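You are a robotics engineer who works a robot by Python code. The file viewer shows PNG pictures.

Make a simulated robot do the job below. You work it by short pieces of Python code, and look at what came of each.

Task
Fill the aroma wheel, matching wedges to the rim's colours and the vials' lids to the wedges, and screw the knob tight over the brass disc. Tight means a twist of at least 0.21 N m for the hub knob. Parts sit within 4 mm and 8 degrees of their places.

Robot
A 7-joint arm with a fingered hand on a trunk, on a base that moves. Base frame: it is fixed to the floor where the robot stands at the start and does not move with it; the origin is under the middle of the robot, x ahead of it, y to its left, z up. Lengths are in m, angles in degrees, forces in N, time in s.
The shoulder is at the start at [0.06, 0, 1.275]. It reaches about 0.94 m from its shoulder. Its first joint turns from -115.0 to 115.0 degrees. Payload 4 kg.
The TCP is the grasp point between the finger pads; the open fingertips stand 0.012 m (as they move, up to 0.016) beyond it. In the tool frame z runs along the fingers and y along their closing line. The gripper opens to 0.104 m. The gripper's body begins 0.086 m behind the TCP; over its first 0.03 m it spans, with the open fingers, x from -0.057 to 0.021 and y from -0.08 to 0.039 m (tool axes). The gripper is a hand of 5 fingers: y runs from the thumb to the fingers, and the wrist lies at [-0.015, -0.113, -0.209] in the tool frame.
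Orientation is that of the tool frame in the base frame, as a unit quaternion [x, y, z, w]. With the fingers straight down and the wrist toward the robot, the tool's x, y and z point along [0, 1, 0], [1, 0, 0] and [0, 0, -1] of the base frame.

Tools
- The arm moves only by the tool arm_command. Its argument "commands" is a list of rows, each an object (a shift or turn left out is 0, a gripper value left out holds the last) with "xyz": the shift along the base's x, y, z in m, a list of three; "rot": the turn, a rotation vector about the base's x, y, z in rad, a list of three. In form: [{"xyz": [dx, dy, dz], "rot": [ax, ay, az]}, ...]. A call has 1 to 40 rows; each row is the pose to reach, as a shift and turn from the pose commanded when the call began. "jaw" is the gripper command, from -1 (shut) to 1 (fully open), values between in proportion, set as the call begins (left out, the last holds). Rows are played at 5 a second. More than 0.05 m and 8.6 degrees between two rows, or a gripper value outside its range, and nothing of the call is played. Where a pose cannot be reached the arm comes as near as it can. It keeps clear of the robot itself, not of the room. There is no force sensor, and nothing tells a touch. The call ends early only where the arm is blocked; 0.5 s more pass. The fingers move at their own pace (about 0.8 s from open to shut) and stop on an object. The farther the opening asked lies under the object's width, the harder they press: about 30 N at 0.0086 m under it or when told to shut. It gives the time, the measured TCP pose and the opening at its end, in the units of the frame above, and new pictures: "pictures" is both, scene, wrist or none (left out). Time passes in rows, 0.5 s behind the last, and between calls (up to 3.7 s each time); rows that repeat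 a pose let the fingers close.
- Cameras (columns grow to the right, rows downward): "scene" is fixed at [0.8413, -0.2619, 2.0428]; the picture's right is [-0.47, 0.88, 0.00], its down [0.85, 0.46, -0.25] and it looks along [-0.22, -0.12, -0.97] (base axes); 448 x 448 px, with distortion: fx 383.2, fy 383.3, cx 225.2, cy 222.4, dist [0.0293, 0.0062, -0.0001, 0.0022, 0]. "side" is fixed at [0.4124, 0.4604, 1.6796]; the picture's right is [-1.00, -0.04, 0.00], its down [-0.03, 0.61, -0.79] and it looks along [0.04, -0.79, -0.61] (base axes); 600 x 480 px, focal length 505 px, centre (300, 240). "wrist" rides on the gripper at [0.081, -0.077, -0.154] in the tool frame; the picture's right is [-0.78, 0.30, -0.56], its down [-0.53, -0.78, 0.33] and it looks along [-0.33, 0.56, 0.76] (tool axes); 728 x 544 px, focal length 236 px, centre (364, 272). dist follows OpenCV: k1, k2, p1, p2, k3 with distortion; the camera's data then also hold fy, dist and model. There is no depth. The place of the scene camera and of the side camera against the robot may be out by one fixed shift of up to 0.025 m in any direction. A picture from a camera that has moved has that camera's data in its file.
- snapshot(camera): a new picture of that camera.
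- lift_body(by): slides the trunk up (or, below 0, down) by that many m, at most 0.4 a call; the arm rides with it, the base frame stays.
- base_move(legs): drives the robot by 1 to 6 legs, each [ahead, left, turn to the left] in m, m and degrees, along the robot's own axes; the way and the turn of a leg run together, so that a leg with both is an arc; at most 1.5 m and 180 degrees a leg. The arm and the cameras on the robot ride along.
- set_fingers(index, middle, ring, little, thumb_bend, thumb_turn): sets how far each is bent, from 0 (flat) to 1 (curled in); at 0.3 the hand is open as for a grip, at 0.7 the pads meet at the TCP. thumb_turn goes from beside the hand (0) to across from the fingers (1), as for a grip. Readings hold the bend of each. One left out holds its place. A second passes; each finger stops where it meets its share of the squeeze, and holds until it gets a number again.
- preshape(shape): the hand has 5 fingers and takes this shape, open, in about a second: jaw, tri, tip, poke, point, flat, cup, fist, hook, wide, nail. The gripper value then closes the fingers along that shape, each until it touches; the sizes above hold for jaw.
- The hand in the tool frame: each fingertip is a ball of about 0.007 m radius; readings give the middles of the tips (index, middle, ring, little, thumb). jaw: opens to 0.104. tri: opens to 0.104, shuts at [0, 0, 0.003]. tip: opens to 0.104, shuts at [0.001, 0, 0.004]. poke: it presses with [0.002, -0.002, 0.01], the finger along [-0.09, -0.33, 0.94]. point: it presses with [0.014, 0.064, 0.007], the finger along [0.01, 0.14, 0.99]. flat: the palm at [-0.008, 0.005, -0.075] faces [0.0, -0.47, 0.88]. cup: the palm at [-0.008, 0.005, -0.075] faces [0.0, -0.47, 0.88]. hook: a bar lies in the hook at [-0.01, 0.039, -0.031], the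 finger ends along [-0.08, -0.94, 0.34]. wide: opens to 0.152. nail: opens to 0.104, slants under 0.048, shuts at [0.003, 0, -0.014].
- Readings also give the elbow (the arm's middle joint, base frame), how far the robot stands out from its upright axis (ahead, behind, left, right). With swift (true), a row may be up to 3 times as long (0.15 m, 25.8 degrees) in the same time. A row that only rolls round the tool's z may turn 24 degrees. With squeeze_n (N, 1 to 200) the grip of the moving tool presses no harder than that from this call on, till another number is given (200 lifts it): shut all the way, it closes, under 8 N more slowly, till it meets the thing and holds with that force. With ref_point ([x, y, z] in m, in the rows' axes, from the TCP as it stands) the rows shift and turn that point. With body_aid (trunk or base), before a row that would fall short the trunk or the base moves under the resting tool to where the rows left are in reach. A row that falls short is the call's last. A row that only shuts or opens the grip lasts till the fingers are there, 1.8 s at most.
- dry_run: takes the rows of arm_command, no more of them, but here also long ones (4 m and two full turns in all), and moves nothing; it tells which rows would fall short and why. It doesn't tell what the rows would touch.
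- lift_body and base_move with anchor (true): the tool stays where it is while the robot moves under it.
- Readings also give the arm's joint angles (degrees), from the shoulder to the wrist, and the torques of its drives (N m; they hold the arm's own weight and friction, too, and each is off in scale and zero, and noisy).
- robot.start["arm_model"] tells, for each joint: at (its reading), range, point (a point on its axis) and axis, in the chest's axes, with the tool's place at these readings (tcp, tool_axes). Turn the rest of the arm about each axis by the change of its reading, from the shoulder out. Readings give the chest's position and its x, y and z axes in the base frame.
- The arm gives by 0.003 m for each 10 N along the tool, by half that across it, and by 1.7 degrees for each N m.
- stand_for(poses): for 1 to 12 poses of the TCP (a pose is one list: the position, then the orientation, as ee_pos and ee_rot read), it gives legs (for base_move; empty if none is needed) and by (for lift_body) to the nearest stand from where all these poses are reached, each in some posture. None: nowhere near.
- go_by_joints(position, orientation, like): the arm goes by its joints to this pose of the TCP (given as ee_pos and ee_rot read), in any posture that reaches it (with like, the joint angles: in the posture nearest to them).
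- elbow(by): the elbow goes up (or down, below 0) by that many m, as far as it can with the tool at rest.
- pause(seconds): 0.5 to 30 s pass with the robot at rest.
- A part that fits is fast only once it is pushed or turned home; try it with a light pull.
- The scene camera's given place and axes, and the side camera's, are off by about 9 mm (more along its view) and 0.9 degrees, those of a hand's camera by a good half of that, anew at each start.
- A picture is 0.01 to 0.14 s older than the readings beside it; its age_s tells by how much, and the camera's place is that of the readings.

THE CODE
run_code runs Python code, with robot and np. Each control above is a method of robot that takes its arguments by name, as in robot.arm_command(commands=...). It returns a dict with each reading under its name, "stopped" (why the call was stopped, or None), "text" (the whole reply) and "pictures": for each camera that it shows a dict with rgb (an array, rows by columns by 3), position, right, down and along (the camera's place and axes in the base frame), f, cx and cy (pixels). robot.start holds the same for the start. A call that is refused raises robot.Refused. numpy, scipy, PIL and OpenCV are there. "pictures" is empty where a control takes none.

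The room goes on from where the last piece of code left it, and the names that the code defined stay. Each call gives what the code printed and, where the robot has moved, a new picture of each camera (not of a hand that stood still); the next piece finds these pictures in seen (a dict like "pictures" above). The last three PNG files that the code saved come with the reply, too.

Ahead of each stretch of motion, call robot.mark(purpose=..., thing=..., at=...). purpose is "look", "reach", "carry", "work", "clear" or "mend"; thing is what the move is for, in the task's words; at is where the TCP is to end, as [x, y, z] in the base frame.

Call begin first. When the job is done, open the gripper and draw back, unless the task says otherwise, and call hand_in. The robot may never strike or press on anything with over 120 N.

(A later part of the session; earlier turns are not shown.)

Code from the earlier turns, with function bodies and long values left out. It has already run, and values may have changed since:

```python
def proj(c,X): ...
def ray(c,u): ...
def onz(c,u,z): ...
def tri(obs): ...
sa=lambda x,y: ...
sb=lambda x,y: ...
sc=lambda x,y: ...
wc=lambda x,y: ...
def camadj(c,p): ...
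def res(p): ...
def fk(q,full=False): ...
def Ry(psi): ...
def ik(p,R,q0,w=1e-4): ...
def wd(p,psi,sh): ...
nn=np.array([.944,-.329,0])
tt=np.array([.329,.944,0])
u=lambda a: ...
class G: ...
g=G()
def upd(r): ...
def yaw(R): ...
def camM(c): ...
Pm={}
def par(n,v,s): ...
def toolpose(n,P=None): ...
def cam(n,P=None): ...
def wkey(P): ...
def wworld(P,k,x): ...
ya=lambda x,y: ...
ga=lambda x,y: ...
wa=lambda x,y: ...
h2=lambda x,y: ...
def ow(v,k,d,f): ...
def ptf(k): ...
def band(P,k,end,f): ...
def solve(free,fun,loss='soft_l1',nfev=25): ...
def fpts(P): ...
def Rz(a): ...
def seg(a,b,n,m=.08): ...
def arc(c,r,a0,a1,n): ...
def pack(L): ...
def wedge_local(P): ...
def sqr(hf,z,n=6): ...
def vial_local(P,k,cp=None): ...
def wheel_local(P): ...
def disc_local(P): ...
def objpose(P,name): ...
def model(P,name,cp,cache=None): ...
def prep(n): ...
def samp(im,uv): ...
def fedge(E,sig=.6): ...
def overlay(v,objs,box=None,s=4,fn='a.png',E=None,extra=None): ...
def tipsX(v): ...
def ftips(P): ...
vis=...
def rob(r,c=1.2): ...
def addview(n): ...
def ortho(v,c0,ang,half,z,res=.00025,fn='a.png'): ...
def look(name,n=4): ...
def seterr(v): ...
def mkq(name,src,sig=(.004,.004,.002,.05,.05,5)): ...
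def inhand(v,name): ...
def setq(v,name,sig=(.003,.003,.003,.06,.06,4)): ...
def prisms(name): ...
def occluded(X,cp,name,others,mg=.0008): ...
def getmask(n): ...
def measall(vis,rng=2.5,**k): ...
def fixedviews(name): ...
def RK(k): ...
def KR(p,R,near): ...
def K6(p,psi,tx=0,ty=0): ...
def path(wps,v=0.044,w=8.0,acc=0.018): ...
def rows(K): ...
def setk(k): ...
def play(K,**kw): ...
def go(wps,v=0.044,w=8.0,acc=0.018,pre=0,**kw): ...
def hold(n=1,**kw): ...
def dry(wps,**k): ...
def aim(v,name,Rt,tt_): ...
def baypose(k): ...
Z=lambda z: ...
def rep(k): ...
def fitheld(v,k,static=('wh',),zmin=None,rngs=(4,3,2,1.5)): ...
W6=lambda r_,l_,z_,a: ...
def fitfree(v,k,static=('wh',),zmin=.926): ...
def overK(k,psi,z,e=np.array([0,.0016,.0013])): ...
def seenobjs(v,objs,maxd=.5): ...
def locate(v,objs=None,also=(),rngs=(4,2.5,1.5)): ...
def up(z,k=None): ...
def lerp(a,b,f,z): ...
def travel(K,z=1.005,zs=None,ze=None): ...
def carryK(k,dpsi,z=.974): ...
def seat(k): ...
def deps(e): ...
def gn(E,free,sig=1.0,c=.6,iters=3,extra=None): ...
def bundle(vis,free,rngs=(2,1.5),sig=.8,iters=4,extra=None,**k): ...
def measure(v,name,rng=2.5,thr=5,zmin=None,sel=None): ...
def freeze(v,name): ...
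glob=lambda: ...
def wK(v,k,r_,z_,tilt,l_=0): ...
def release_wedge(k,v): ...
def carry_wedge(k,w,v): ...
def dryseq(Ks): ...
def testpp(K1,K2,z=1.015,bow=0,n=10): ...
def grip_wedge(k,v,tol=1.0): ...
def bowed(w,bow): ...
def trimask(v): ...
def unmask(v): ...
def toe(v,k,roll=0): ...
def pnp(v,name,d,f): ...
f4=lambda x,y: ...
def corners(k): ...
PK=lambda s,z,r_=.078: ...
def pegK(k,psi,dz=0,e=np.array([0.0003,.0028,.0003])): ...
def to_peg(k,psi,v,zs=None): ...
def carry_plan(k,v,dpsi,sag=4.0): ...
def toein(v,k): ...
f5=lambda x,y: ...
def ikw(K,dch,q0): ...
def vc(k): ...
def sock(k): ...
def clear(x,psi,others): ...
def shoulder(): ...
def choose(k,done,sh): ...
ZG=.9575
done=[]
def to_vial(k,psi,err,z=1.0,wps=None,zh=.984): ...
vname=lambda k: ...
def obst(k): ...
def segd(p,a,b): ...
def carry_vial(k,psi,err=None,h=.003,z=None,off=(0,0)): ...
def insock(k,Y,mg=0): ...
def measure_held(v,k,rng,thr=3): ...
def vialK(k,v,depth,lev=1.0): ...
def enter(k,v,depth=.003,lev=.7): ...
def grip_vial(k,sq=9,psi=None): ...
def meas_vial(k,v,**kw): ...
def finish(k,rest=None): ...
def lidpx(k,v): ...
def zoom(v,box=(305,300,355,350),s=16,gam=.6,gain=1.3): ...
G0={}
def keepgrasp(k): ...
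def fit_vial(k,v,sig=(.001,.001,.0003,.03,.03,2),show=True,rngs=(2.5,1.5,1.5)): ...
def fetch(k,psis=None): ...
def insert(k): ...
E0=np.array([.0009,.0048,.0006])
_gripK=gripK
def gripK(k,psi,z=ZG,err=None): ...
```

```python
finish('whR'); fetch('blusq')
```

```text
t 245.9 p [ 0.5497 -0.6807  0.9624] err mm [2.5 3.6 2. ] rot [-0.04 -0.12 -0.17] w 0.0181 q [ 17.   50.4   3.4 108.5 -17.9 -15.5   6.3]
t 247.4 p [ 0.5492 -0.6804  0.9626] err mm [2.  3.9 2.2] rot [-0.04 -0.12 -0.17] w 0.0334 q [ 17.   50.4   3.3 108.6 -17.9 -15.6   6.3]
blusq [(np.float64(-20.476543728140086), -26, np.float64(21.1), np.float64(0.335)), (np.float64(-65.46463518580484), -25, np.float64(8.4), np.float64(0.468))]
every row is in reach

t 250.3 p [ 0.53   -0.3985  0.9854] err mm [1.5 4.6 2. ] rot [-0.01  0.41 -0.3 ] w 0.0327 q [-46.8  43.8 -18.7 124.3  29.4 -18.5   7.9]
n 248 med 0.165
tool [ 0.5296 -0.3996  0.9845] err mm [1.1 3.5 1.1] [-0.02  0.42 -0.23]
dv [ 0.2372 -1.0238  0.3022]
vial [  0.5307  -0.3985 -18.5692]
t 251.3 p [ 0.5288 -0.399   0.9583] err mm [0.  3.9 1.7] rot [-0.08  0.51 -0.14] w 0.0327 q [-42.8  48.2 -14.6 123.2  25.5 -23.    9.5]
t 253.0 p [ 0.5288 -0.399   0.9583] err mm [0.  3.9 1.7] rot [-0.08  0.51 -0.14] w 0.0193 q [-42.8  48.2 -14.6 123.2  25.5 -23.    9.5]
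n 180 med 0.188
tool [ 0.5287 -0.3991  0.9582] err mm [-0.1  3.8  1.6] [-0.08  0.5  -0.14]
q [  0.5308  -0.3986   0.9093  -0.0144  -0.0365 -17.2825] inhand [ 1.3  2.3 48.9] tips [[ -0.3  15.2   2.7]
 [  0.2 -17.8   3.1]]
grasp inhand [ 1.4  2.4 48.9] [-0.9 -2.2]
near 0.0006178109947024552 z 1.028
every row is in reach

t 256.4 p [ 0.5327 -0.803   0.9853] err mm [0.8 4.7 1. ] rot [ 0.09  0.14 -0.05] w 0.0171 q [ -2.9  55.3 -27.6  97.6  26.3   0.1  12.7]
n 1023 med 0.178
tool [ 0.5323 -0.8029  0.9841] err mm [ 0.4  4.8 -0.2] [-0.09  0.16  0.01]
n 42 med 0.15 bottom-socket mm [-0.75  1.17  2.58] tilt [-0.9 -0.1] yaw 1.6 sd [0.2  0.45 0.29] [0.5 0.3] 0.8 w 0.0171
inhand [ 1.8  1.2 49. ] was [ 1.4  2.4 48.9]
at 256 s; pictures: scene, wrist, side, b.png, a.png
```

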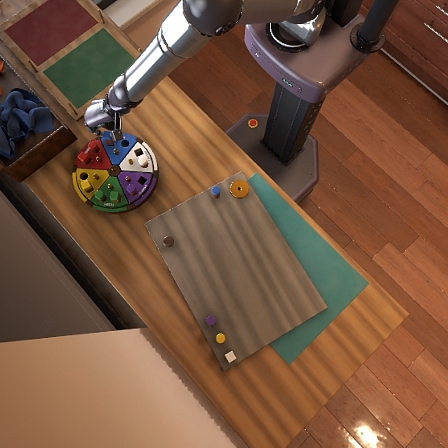

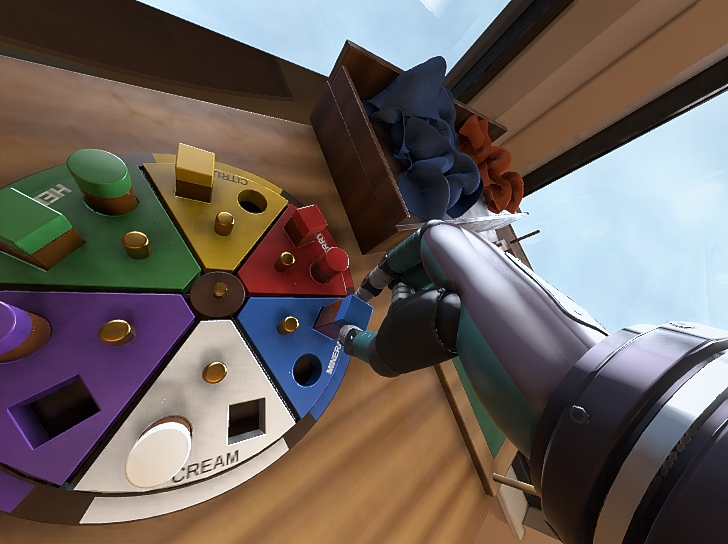

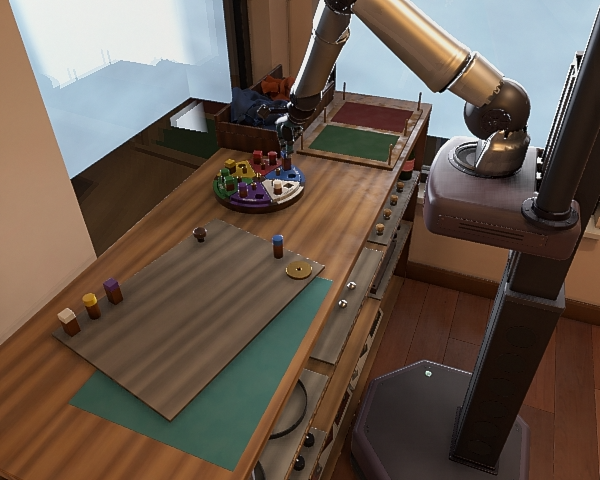

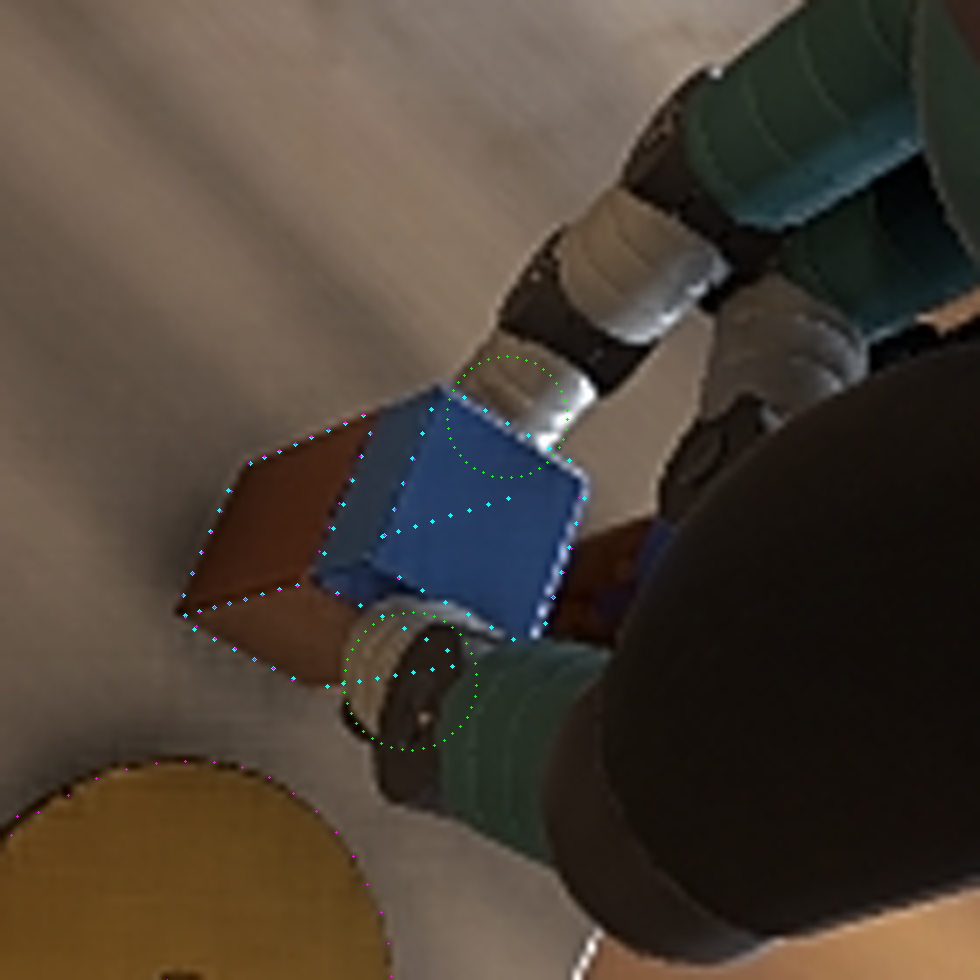

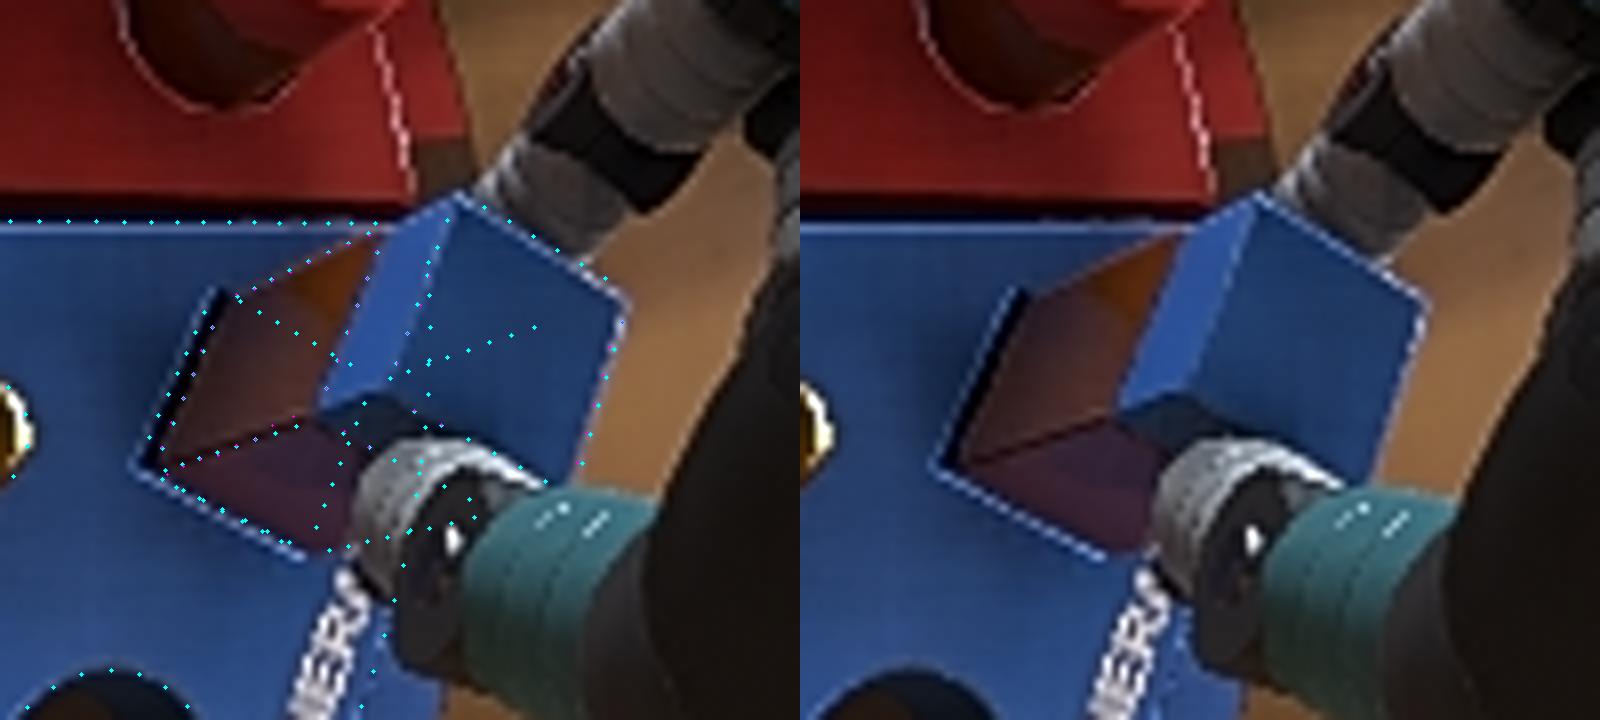

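```python
if insert('blusq'): fetch('bluR')
```

```text
move [ 0.8 -1.7 -6.6] [-1.6  0.7  0.1]
t 257.7 p [ 0.535  -0.806   0.9794] err mm [2.2 3.4 1.7] rot [ 0.23  0.12 -0.17] w 0.0171 q [ -3.4  56.7 -28.5  96.4  27.6   1.5  14. ]
n 1010 med 0.19
tool [ 0.5337 -0.8047  0.9785] err mm [1.  4.6 0.8] [ 0.05 -0.02 -0.12]
n 34 med 0.22 bottom-socket mm [ 0.5   0.03 -3.57] tilt [-0.1  0.1] yaw -3.3 sd [0.33 0.76 0.83] [0.8 0.5] 0.8 w 0.0171
inhand [ 1.6  1.  49.6] was [ 1.8  1.2 49. ]
lid shift px [0.54 0.44] depth 2.8
t 258.9 p [ 0.535  -0.8049  0.9625] err mm [2.5 4.5 1.1] rot [ 0.23  0.12 -0.17] w 0.0171 q [ -2.5  58.7 -27.3  95.5  27.7   0.   14.2]
t 260.4 p [ 0.535  -0.8049  0.9625] err mm [2.5 4.5 1.1] rot [ 0.23  0.12 -0.17] w 0.0331 q [ -2.4  58.8 -27.3  95.5  27.7  -0.1  14.2]
bluR [(np.float64(-6.0), -5, np.float64(320.3), np.float64(0.324)), (np.float64(-18.0), 21, np.float64(8.1), np.float64(0.441))]
every row is in reach

t 263.4 p [ 0.5293 -0.4397  0.9846] err mm [2.6 6.3 1.2] rot [-0.14  0.33 -0.08] w 0.0325 q [-17.9  41.6  -0.8 126.1   5.8 -24.5  -1.4]
n 270 med 0.16
tool [ 0.5286 -0.4413  0.9841] err mm [1.9 4.6 0.7] [-0.17  0.3  -0.04]
dv [-0.4334 -0.2263  0.3188]
vial [ 0.5286 -0.4409 -0.    ]
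t 264.4 p [ 0.529  -0.4408  0.9584] err mm [2.7 5.2 1.5] rot [-0.06  0.41 -0.08] w 0.0325 q [-17.3  46.8  -0.3 124.7   5.2 -28.3  -1.1]
t 266.1 p [ 0.5294 -0.4407  0.9581] err mm [3.1 5.3 1.2] rot [-0.14  0.33 -0.08] w 0.0189 q [-17.4  46.8  -0.4 124.7   5.3 -28.3  -1.1]
n 175 med 0.169
tool [ 0.5283 -0.442   0.9576] err mm [1.9 4.  0.8] [-0.05  0.33 -0.09]
q [ 0.5277 -0.4406  0.9093 -0.0017 -0.0012 -0.0009] inhand [ 1.4 -0.4 48.3] tips [[  0.9  15.1   4.3]
 [  0.1 -18.3   1.8]]
grasp inhand [ 1.4 -0.5 48.3] [-0.2  0.1]
near 0.029628489102871924 z 1.028
every row is in reach

t 269.7 p [ 0.5185 -0.7647  0.9858] err mm [2.5 6.2 2.1] rot [-0.04  0.25 -0.23] w 0.0189 q [ 45.5  51.9  23.5 102.8 -35.9  -4.    0.2]
n 996 med 0.175
tool [ 0.5182 -0.7652  0.9857] err mm [2.3 5.7 2. ] [-0.1   0.29 -0.13]
n 33 med 0.15 bottom-socket mm [0.95 1.24 4.91] tilt [0.2 0.3] yaw -36.6 sd [0.24 0.33 0.29] [0.4 0.5] 2.0 w 0.0189
inhand [ 1.8 -0.8 48.3] was [ 1.4 -0.5 48.3]
at 270 s; pictures: scene, wrist, side, c.png, b.png, a.png
```

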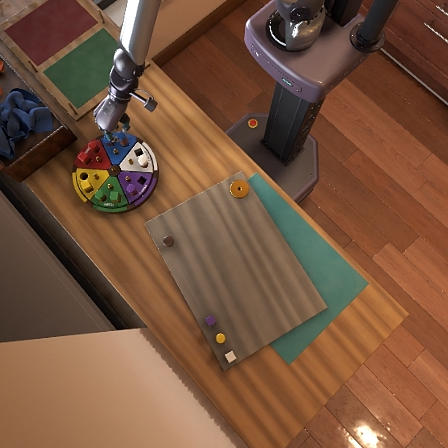

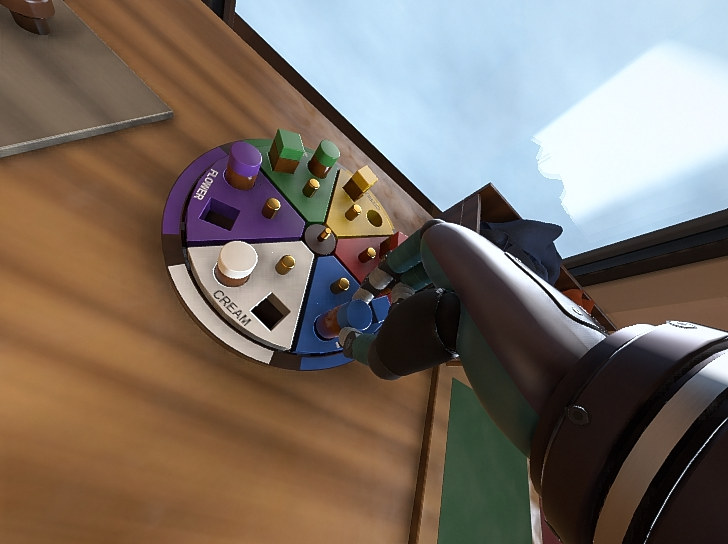

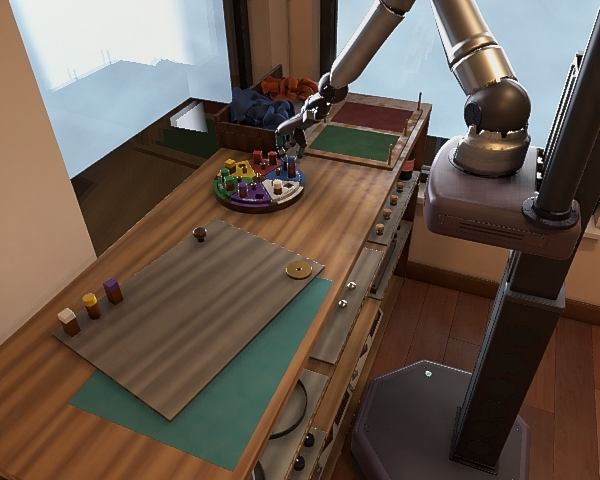

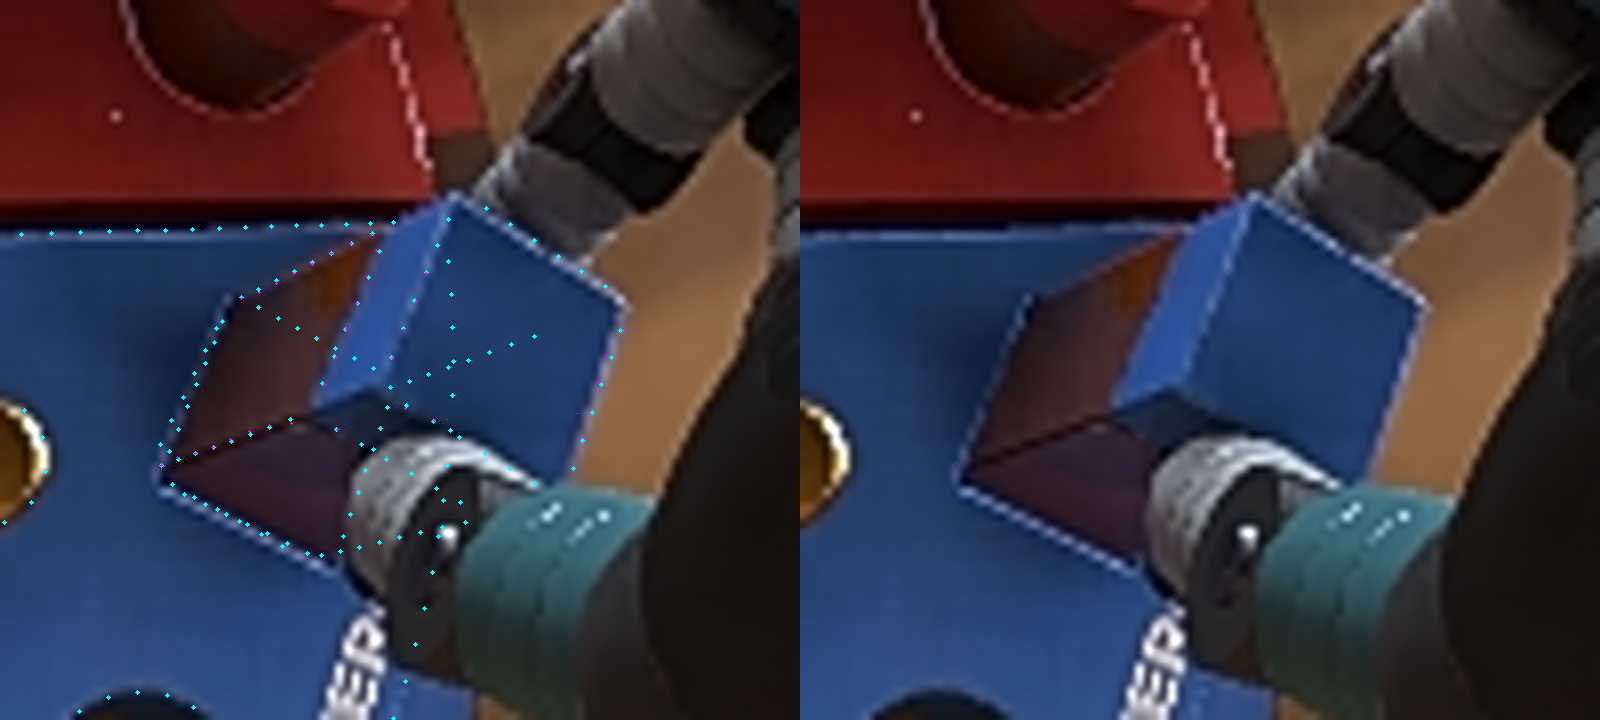

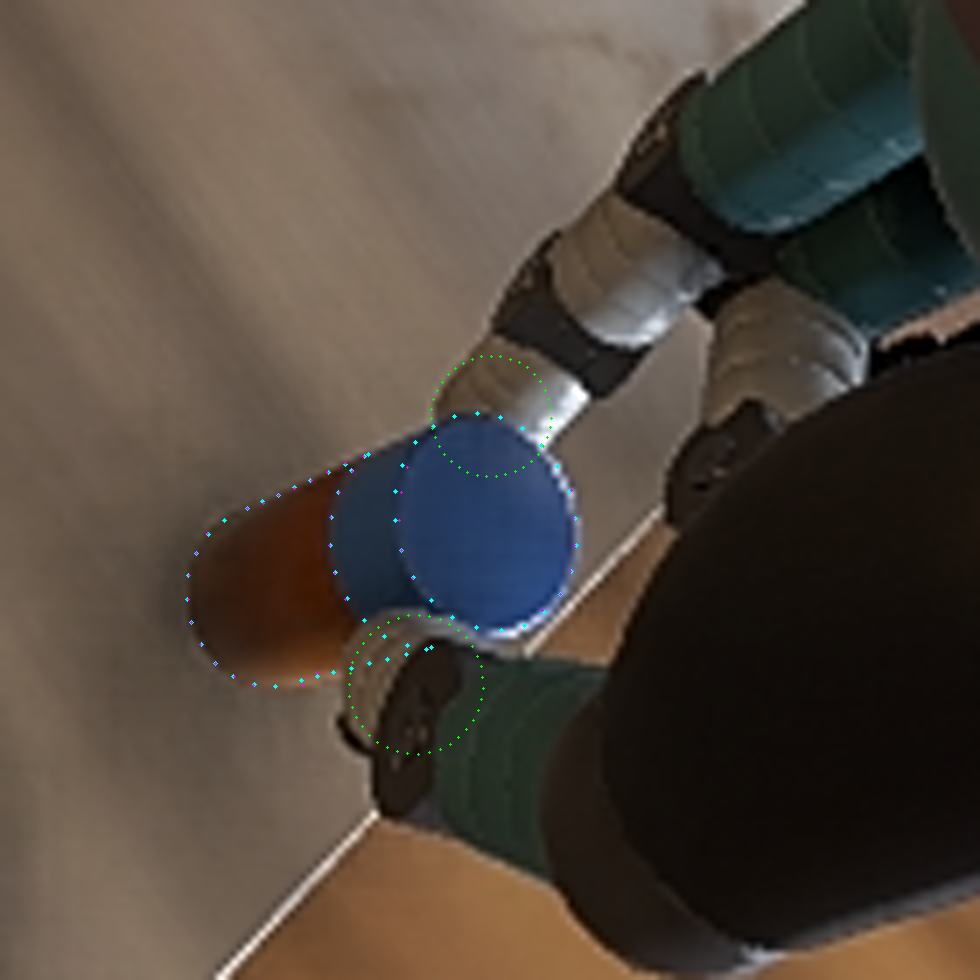

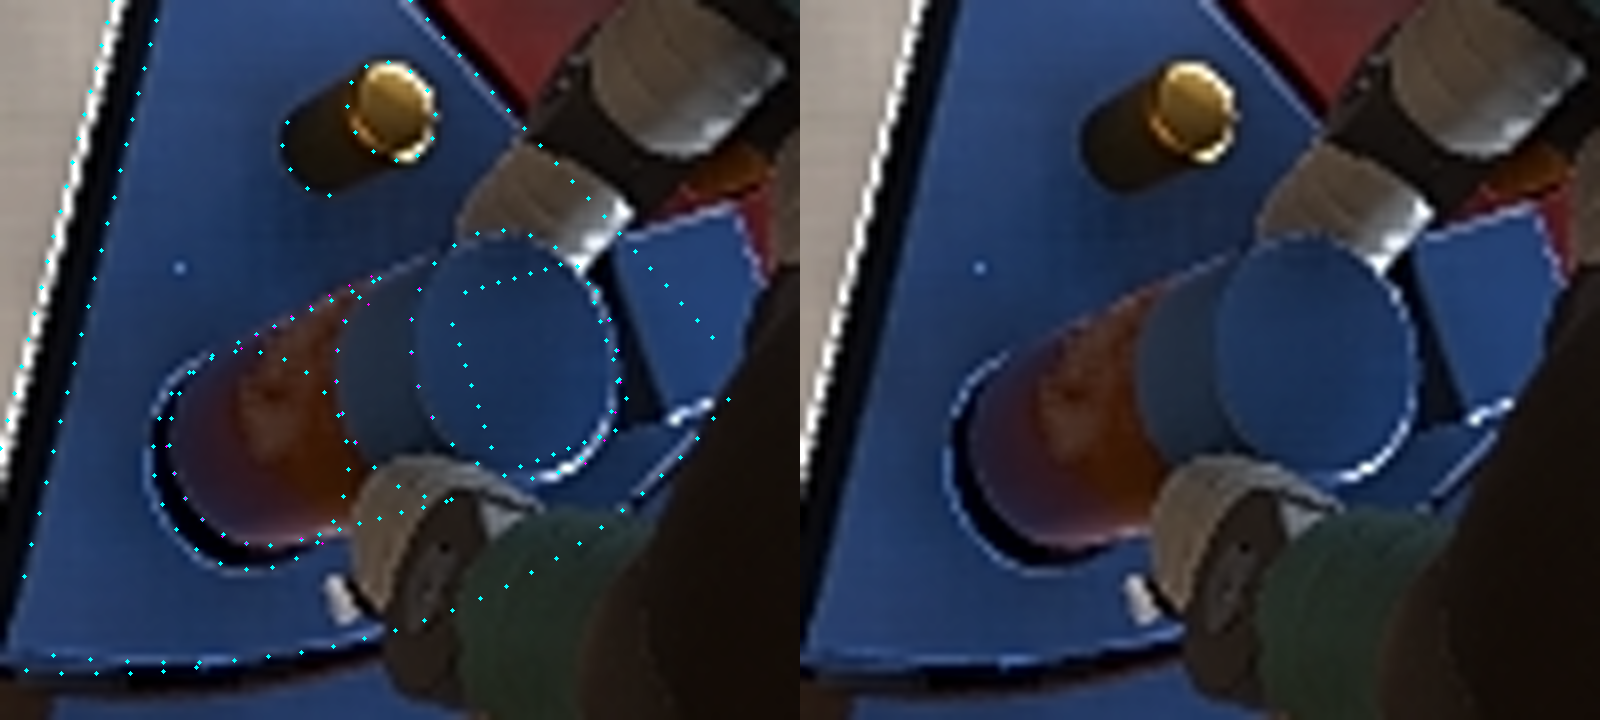

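```python
ok=insert('bluR'); print(ok)
sh=shoulder(); print(sh,nn,tt)
for d in (.15,.17,.19,.21):
    s=sh+tt*d; dn=list(done); out=[]
    for k in ('whsq','yelR','pursq'): out.append([tuple(float(round(x,3)) for x in c) for c in choose(k,dn,s)]); dn.append(k)
    print(d,out)
```

```text
move [-1.2 -1.1 -8.9] [ 0.  -0.1 -0.2]
t 271.0 p [ 0.5154 -0.766   0.9772] err mm [0.6 6.  2.4] rot [ 0.05  0.17 -0.07] w 0.0189 q [ 45.4  53.1  22.6 102.8 -36.   -5.7  -0.3]
n 981 med 0.141
tool [ 0.5159 -0.7667  0.9765] err mm [1.1 5.3 1.7] [-0.13  0.19 -0.18]
n 27 med 0.2 bottom-socket mm [-0.64  0.05 -3.71] tilt [ 0.3 -0.7] yaw -36.6 sd [0.44 0.66 0.78] [0.7 0.6] 3.0 w 0.0189
inhand [ 2.4 -0.6 47.8] was [ 1.8 -0.8 48.3]
lid shift px [0.13 0.4 ] depth 4.3
t 272.0 p [ 0.5158 -0.7669  0.9623] err mm [0.6 5.1 2.3] rot [ 0.05  0.17 -0.07] w 0.0189 q [ 44.2  55.   21.  102.  -35.7  -7.3  -0.6]
t 273.4 p [ 0.5158 -0.7669  0.9624] err mm [0.6 5.1 2.4] rot [ 0.05  0.17 -0.07] w 0.0341 q [ 44.1  55.   21.  101.9 -35.6  -7.3  -0.6]
True
[ 0.1078 -0.4367  1.276 ] [ 0.944 -0.329  0.   ] [0.329 0.944 0.   ]
0.15 [[(-33.974, -42.0, 36.5, 0.685), (-35.868, 13.0, 24.8, 0.462)], [(0.0, -5.0, 20.6, 0.63), (-26.0, 20.0, 15.3, 0.64)], [(-32.636, -34.0, 9000.0, 0.614), (-96.094, -57.0, 25.0, 0.513)]]
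0.17 [[(-33.974, -40.0, 36.5, 0.674), (-35.868, 15.0, 24.8, 0.474)], [(-2.0, -5.0, 21.7, 0.622), (-28.0, 19.0, 16.2, 0.648)], [(-32.636, -32.0, 9000.0, 0.605), (-96.094, -55.0, 25.0, 0.517)]]
0.19 [[(-33.974, -39.0, 36.5, 0.664), (-35.868, 16.0, 24.8, 0.485)], [(-4.0, -6.0, 22.7, 0.615), (-28.0, 20.0, 16.2, 0.659)], [(-32.636, -31.0, 9000.0, 0.598), (-96.094, -53.0, 25.0, 0.521)]]
0.21 [[(-33.974, -38.0, 36.5, 0.655), (-35.868, 18.0, 24.8, 0.498)], [(-4.0, -4.0, 22.7, 0.608), (-40.0, 10.0, 21.1, 0.659)], [(-32.636, -29.0, 9000.0, 0.591), (-96.094, -51.0, 25.0, 0.527)]]
at 273 s; pictures: scene, wrist, side, a.png, c.png
```

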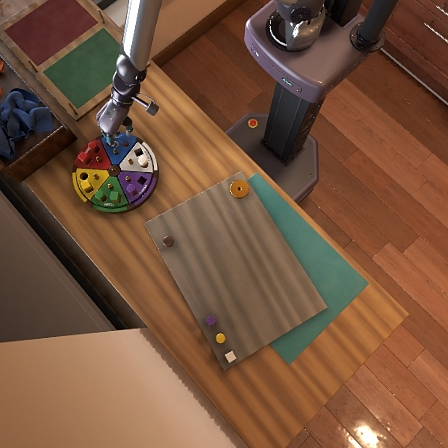

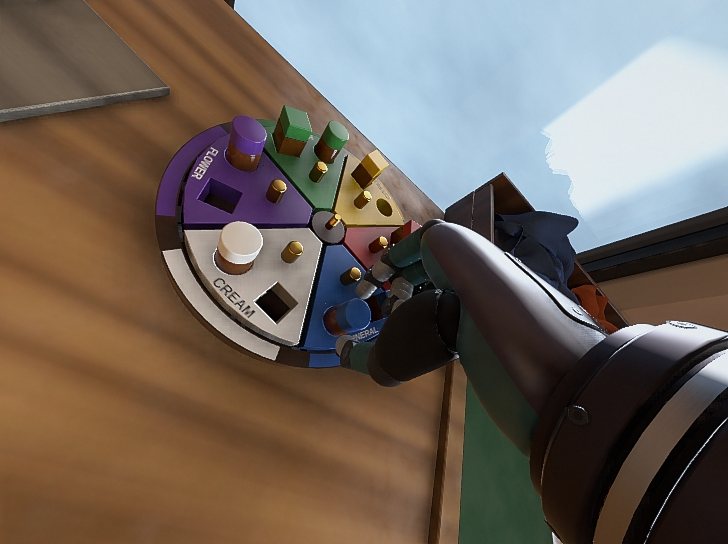

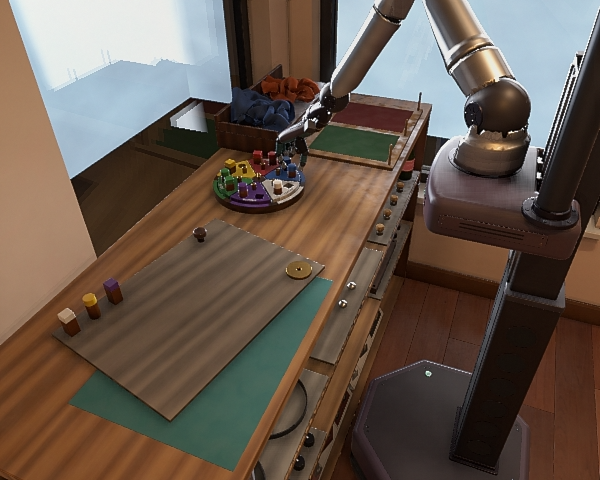

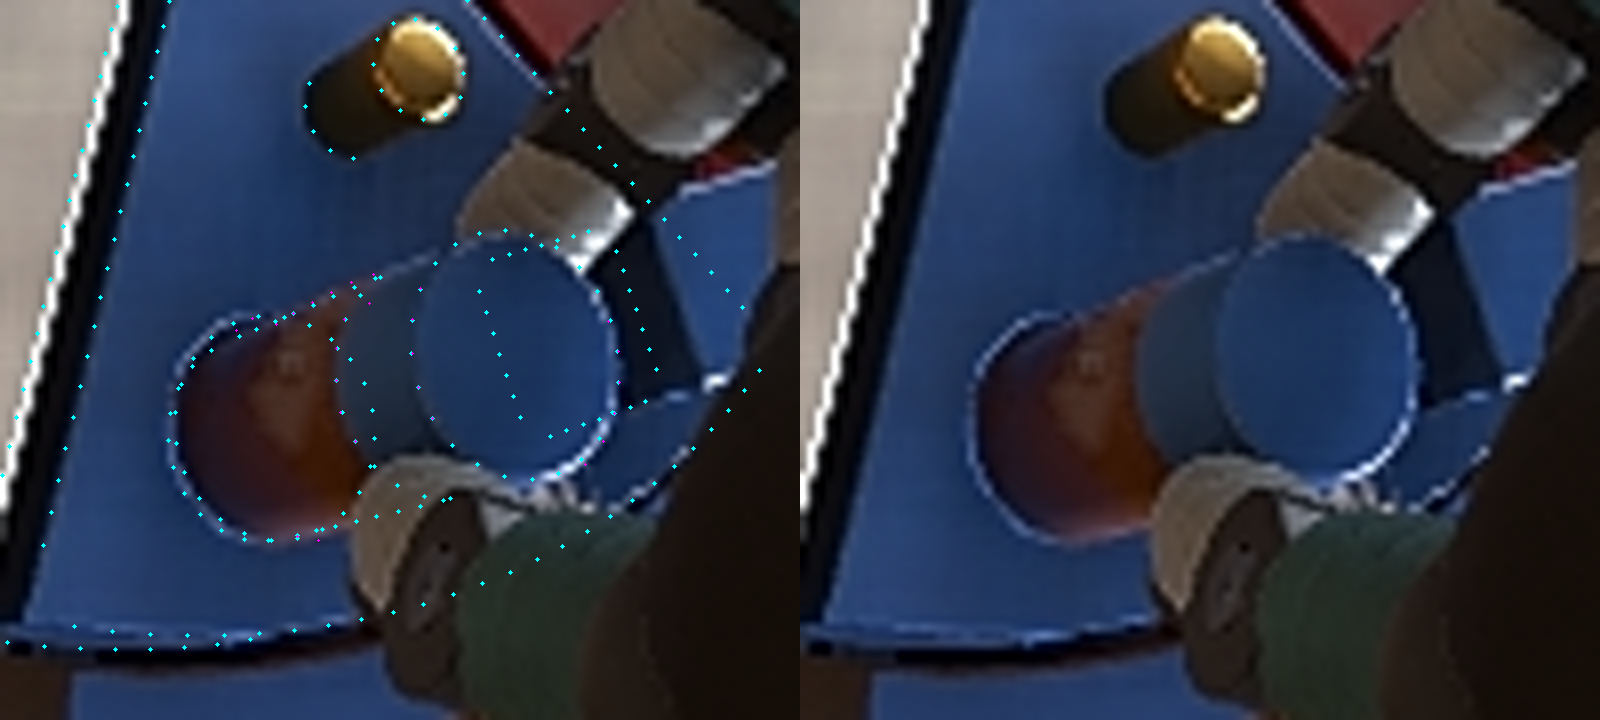

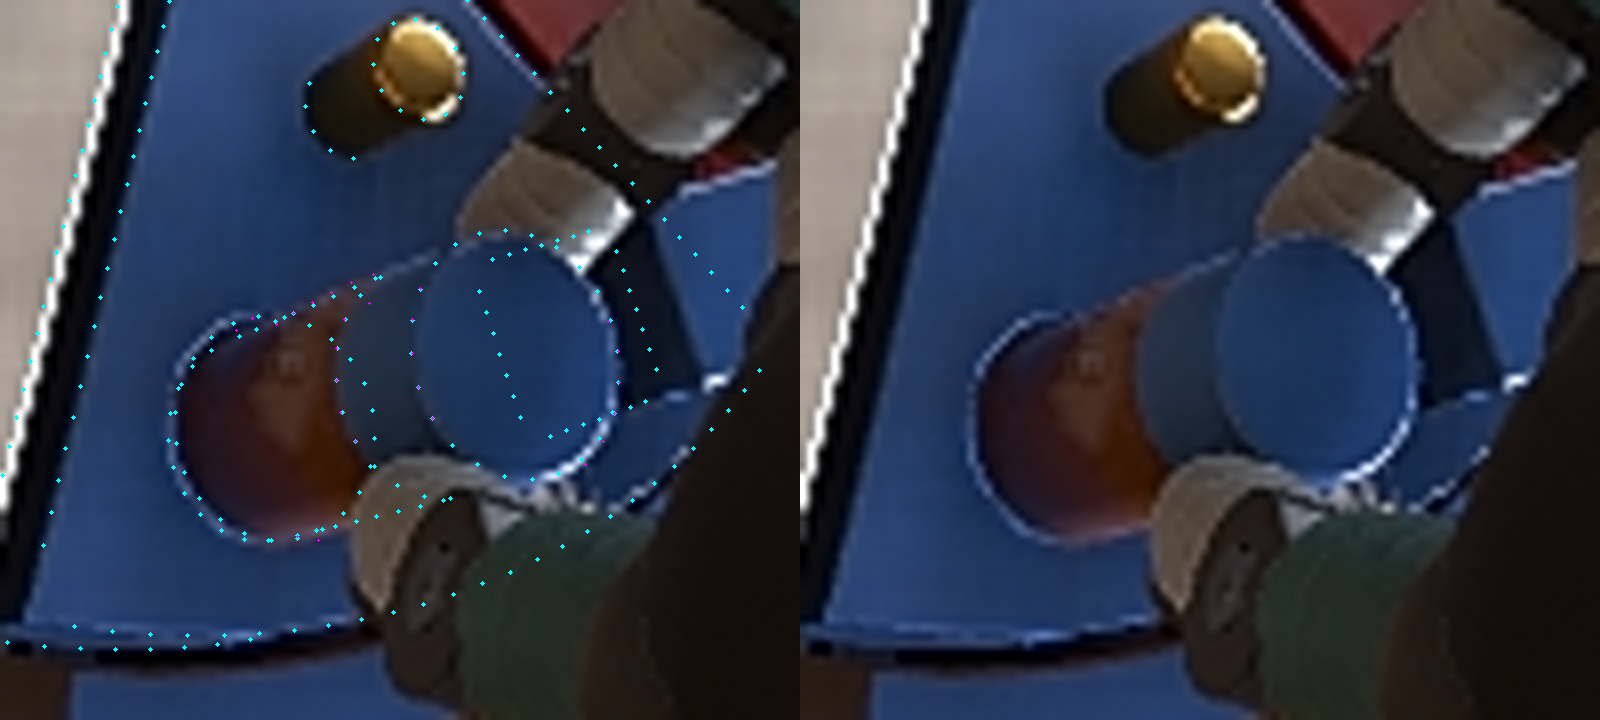

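```python
robot.mark(purpose='clear',thing=vname('bluR'),at=[float(x) for x in up(1.01)[:3]])
go([up(1.01)])
robot.mark(purpose='reach',thing=vname('whsq'),at=[float(x) for x in np.r_[Pm['p_whsq'][:2],ZG]])
e_=g.p-g.cp; R_=g.cR.copy(); b0=dict(g.r)
r=robot.base_move(legs=[[0,.19,0]]); upd(r); print(r['text'])
```

```text
t 274.8 p [ 0.5165 -0.7659  1.0093] err mm [ 1.3  6.1 -0.7] rot [ 0.08  0.33 -0.07] w 0.0341 q [ 48.6  49.2  27.1 103.9 -36.3  -1.3   0. ]
time: 276.8
ee_pos: [0.5791, -0.5842, 1.0111]
ee_rot: [0.809, 0.588, 0.0, 0.001]
gripper_width: 0.0341
shape: tip
bend: [0.57, 0.93, 0.95, 0.96, 0.56, 1.0]
fingertips: [[0.0018, 0.024, 0.004], [-0.0093, -0.004, -0.0477], [-0.0255, -0.0067, -0.0555], [-0.0363, -0.0086, -0.0624], [0.0002, -0.025, 0.0029]]
joint angles: [48.7, 49.2, 27.2, 103.9, -36.3, -1.2, 0.0]
joint torques: [-1.55, -18.35, 2.95, -4.73, 0.12, -0.61, -0.23]
elbow: [0.2677, -0.4963, 1.502]
trunk travel left (down, up): [-0.856, 0.134]
robot x, y, heading: [0.1127, -0.2374, -19.2]
stands out: [0.603, 0.276, 0.276, 0.276]
chest position: [0.1135, -0.2351, 1.2748]
chest axes: [[0.9473, -0.3203, -0.0014], [0.3203, 0.9473, 0.0001], [0.0013, -0.0006, 1.0]]
at 277 s; pictures: scene, wrist, side
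```

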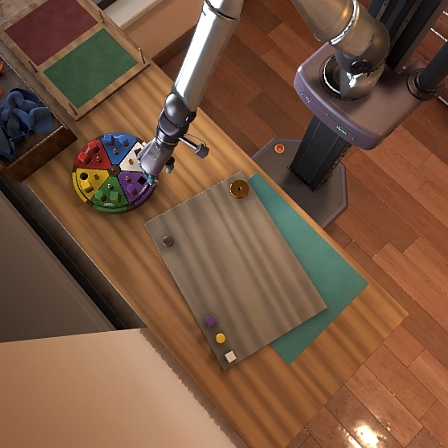

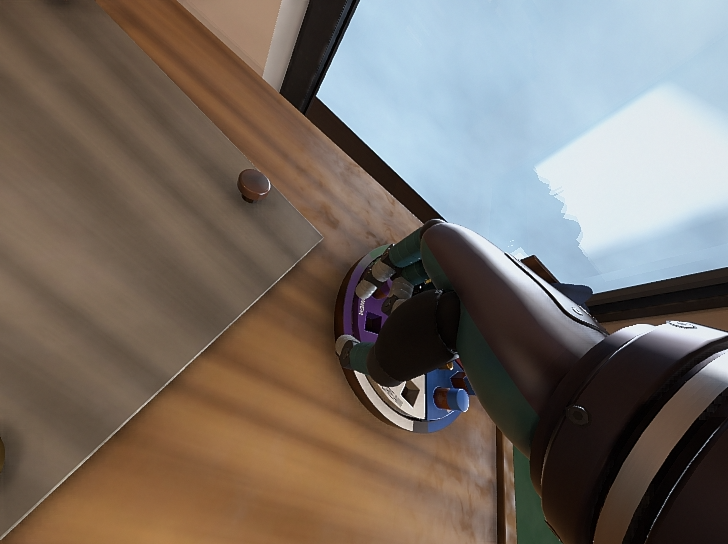

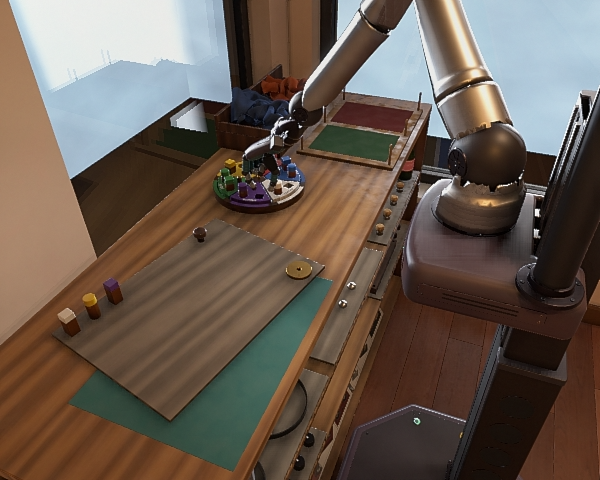

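```python
k_=KR(g.p,g.R,-18); print(k_, b0['robot x, y, heading'], b0['chest axes'][0]); k_[4:]=0; setk(k_)
locate('bm2'); E0=(g.err*.5+np.array([-.0005,-.0002,-.0003])*.5); print(E0)
c=choose('whsq',done,shoulder()); print(c)
K=gripK('whsq',c[0][0],.984,E0); a=g.k
ok=to_vial('whsq',c[0][0],E0,wps=[lerp(a,K,.5,1.008),lerp(a,K,.92,1.0),K])
if ok: overlay('h_whsq',vis['h_whsq'],(180,150,480,450),3,'a.png',g.E,tipsX('h_whsq'))
```

```text
[  0.5791  -0.5842   1.0111 -17.9789  -0.0927  -0.0674] [0.0547, -0.4166, -18.8] [0.9466, -0.3224, -0.0014]
n 294 med 0.199
tool [ 0.5786 -0.5854  1.0095] err mm [-0.5 -1.2 -1.6] [-0.1  -0.04 -0.04]
dv [ 0.2712  0.4782 -1.0158]
[-0.0005 -0.0007 -0.0009]
[(np.float64(-33.97368680177988), -39, np.float64(36.5), np.float64(0.664)), (np.float64(-35.867750482488304), 17, np.float64(24.8), np.float64(0.487))]
every row is in reach

t 281.3 p [ 0.9168 -0.1922  0.9844] err mm [-0.1 -2.2 -0.5] rot [0.09 0.31 0.28] w 0.0341 q [-40.2  81.1 -36.5  39.2   9.6  38.8  50. ]
n 66 med 0.235
tool [ 0.9159 -0.1909  0.9839] err mm [-1.  -0.8 -1. ] [-0.07  0.33  0.21]
dv [-0.0005  0.0011  0.0044]
vial [  0.9169  -0.1911 -31.0381]
at 281 s; pictures: scene, wrist, side, a.png
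```

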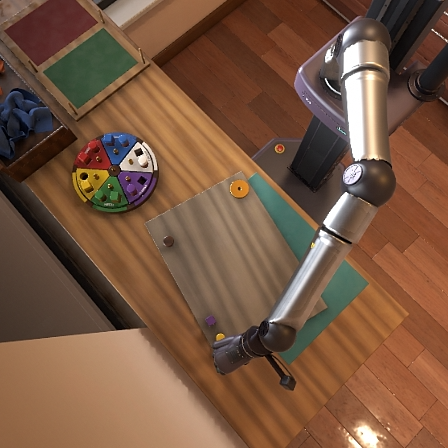

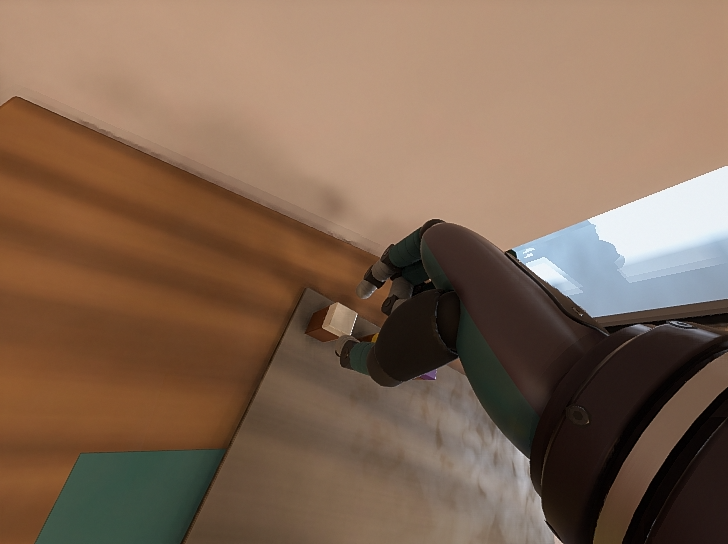

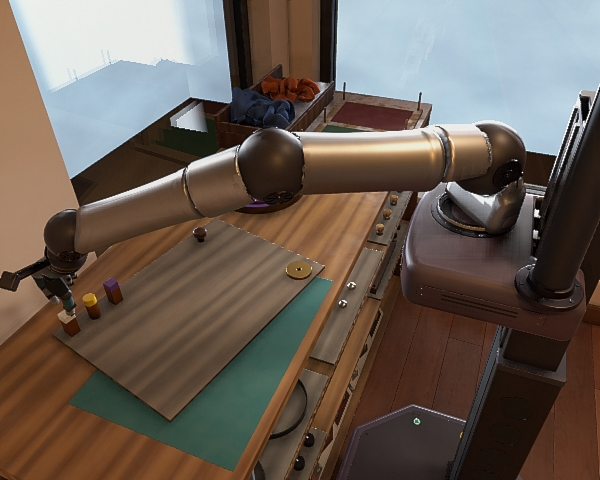

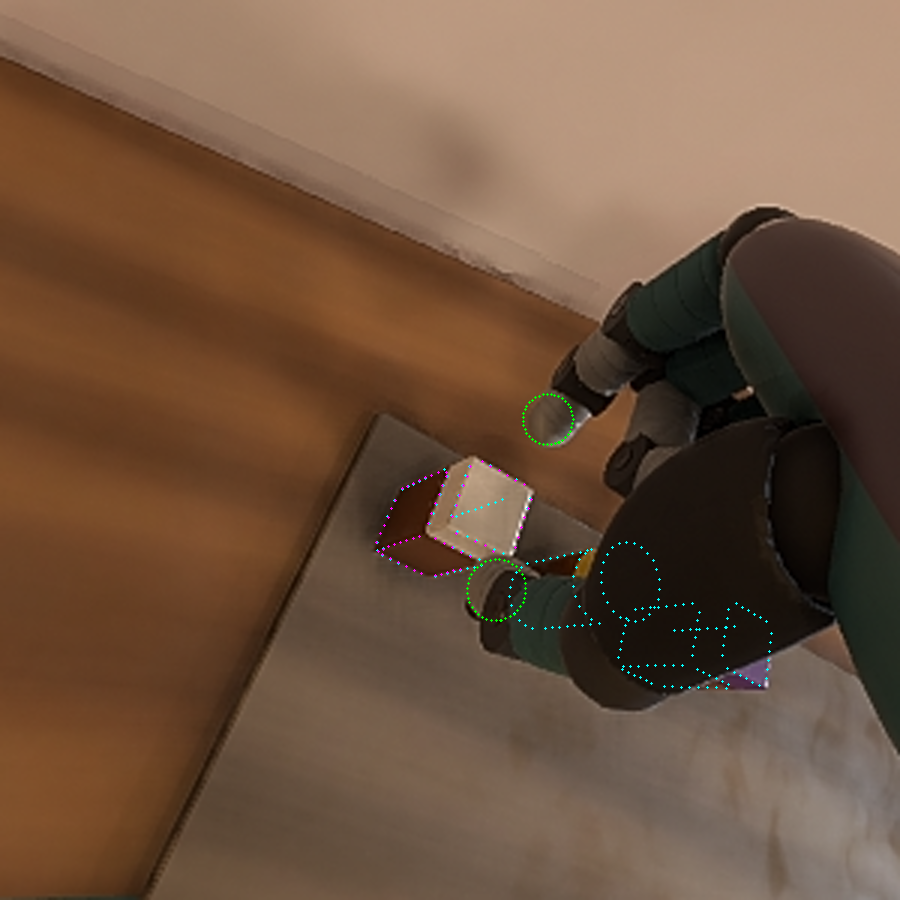

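```python
if grip_vial('whsq'):
    keepgrasp('whsq')
    if carry_vial('whsq',-35.9-1.2,E0,h=.004): meas_vial('whsq','i_whsq')
```

```text
t 282.3 p [ 0.9166 -0.1907  0.9584] err mm [-0.1 -0.3 -0.1] rot [ 0.06 -0.1  -0.14] w 0.0341 q [-39.6  83.  -35.2  39.8   9.6  34.8  48.1]
t 284.0 p [ 0.9164 -0.1905  0.9583] err mm [-0.3 -0.1 -0.2] rot [ 0.06 -0.1  -0.14] w 0.0161 q [-39.6  83.  -35.2  39.8   9.6  34.8  48.1]
n 71 med 0.189
tool [ 0.9154 -0.1921  0.9576] err mm [-1.3 -1.8 -0.9] [-0.05 -0.07 -0.19]
q [  0.9158  -0.1917   0.9093  -0.009   -0.0073 -30.0091] inhand [ 0.6  0.  48.3] tips [[ -0.1  15.5   3.7]
 [ -0.3 -17.1   3.1]]
grasp inhand [ 0.6  0.  48.3] [-0.6 -0.4]
near 0.0008212560282109491 z 1.028
every row is in reach

t 289.3 p [ 0.5223 -0.7136  0.9874] err mm [-0.7 -1.1  1.7] rot [0.1  0.05 0.08] w 0.0148 q [ 54.1  55.2  20.7  92.9 -22.1   0.3  -6.6]
n 914 med 0.183
tool [ 0.5225 -0.7136  0.9855] err mm [-0.5 -1.1 -0.2] [-0.02  0.01  0.08]
n 47 med 0.11 bottom-socket mm [0.46 0.03 4.75] tilt [-0.2 -0.3] yaw -0.7 sd [0.18 0.27 0.29] [0.3 0.3] 0.7 w 0.0148
inhand [ 1.2  0.1 48.3] was [ 0.6  0.  48.3]
at 289 s; pictures: scene, wrist, side, b.png, a.png
```

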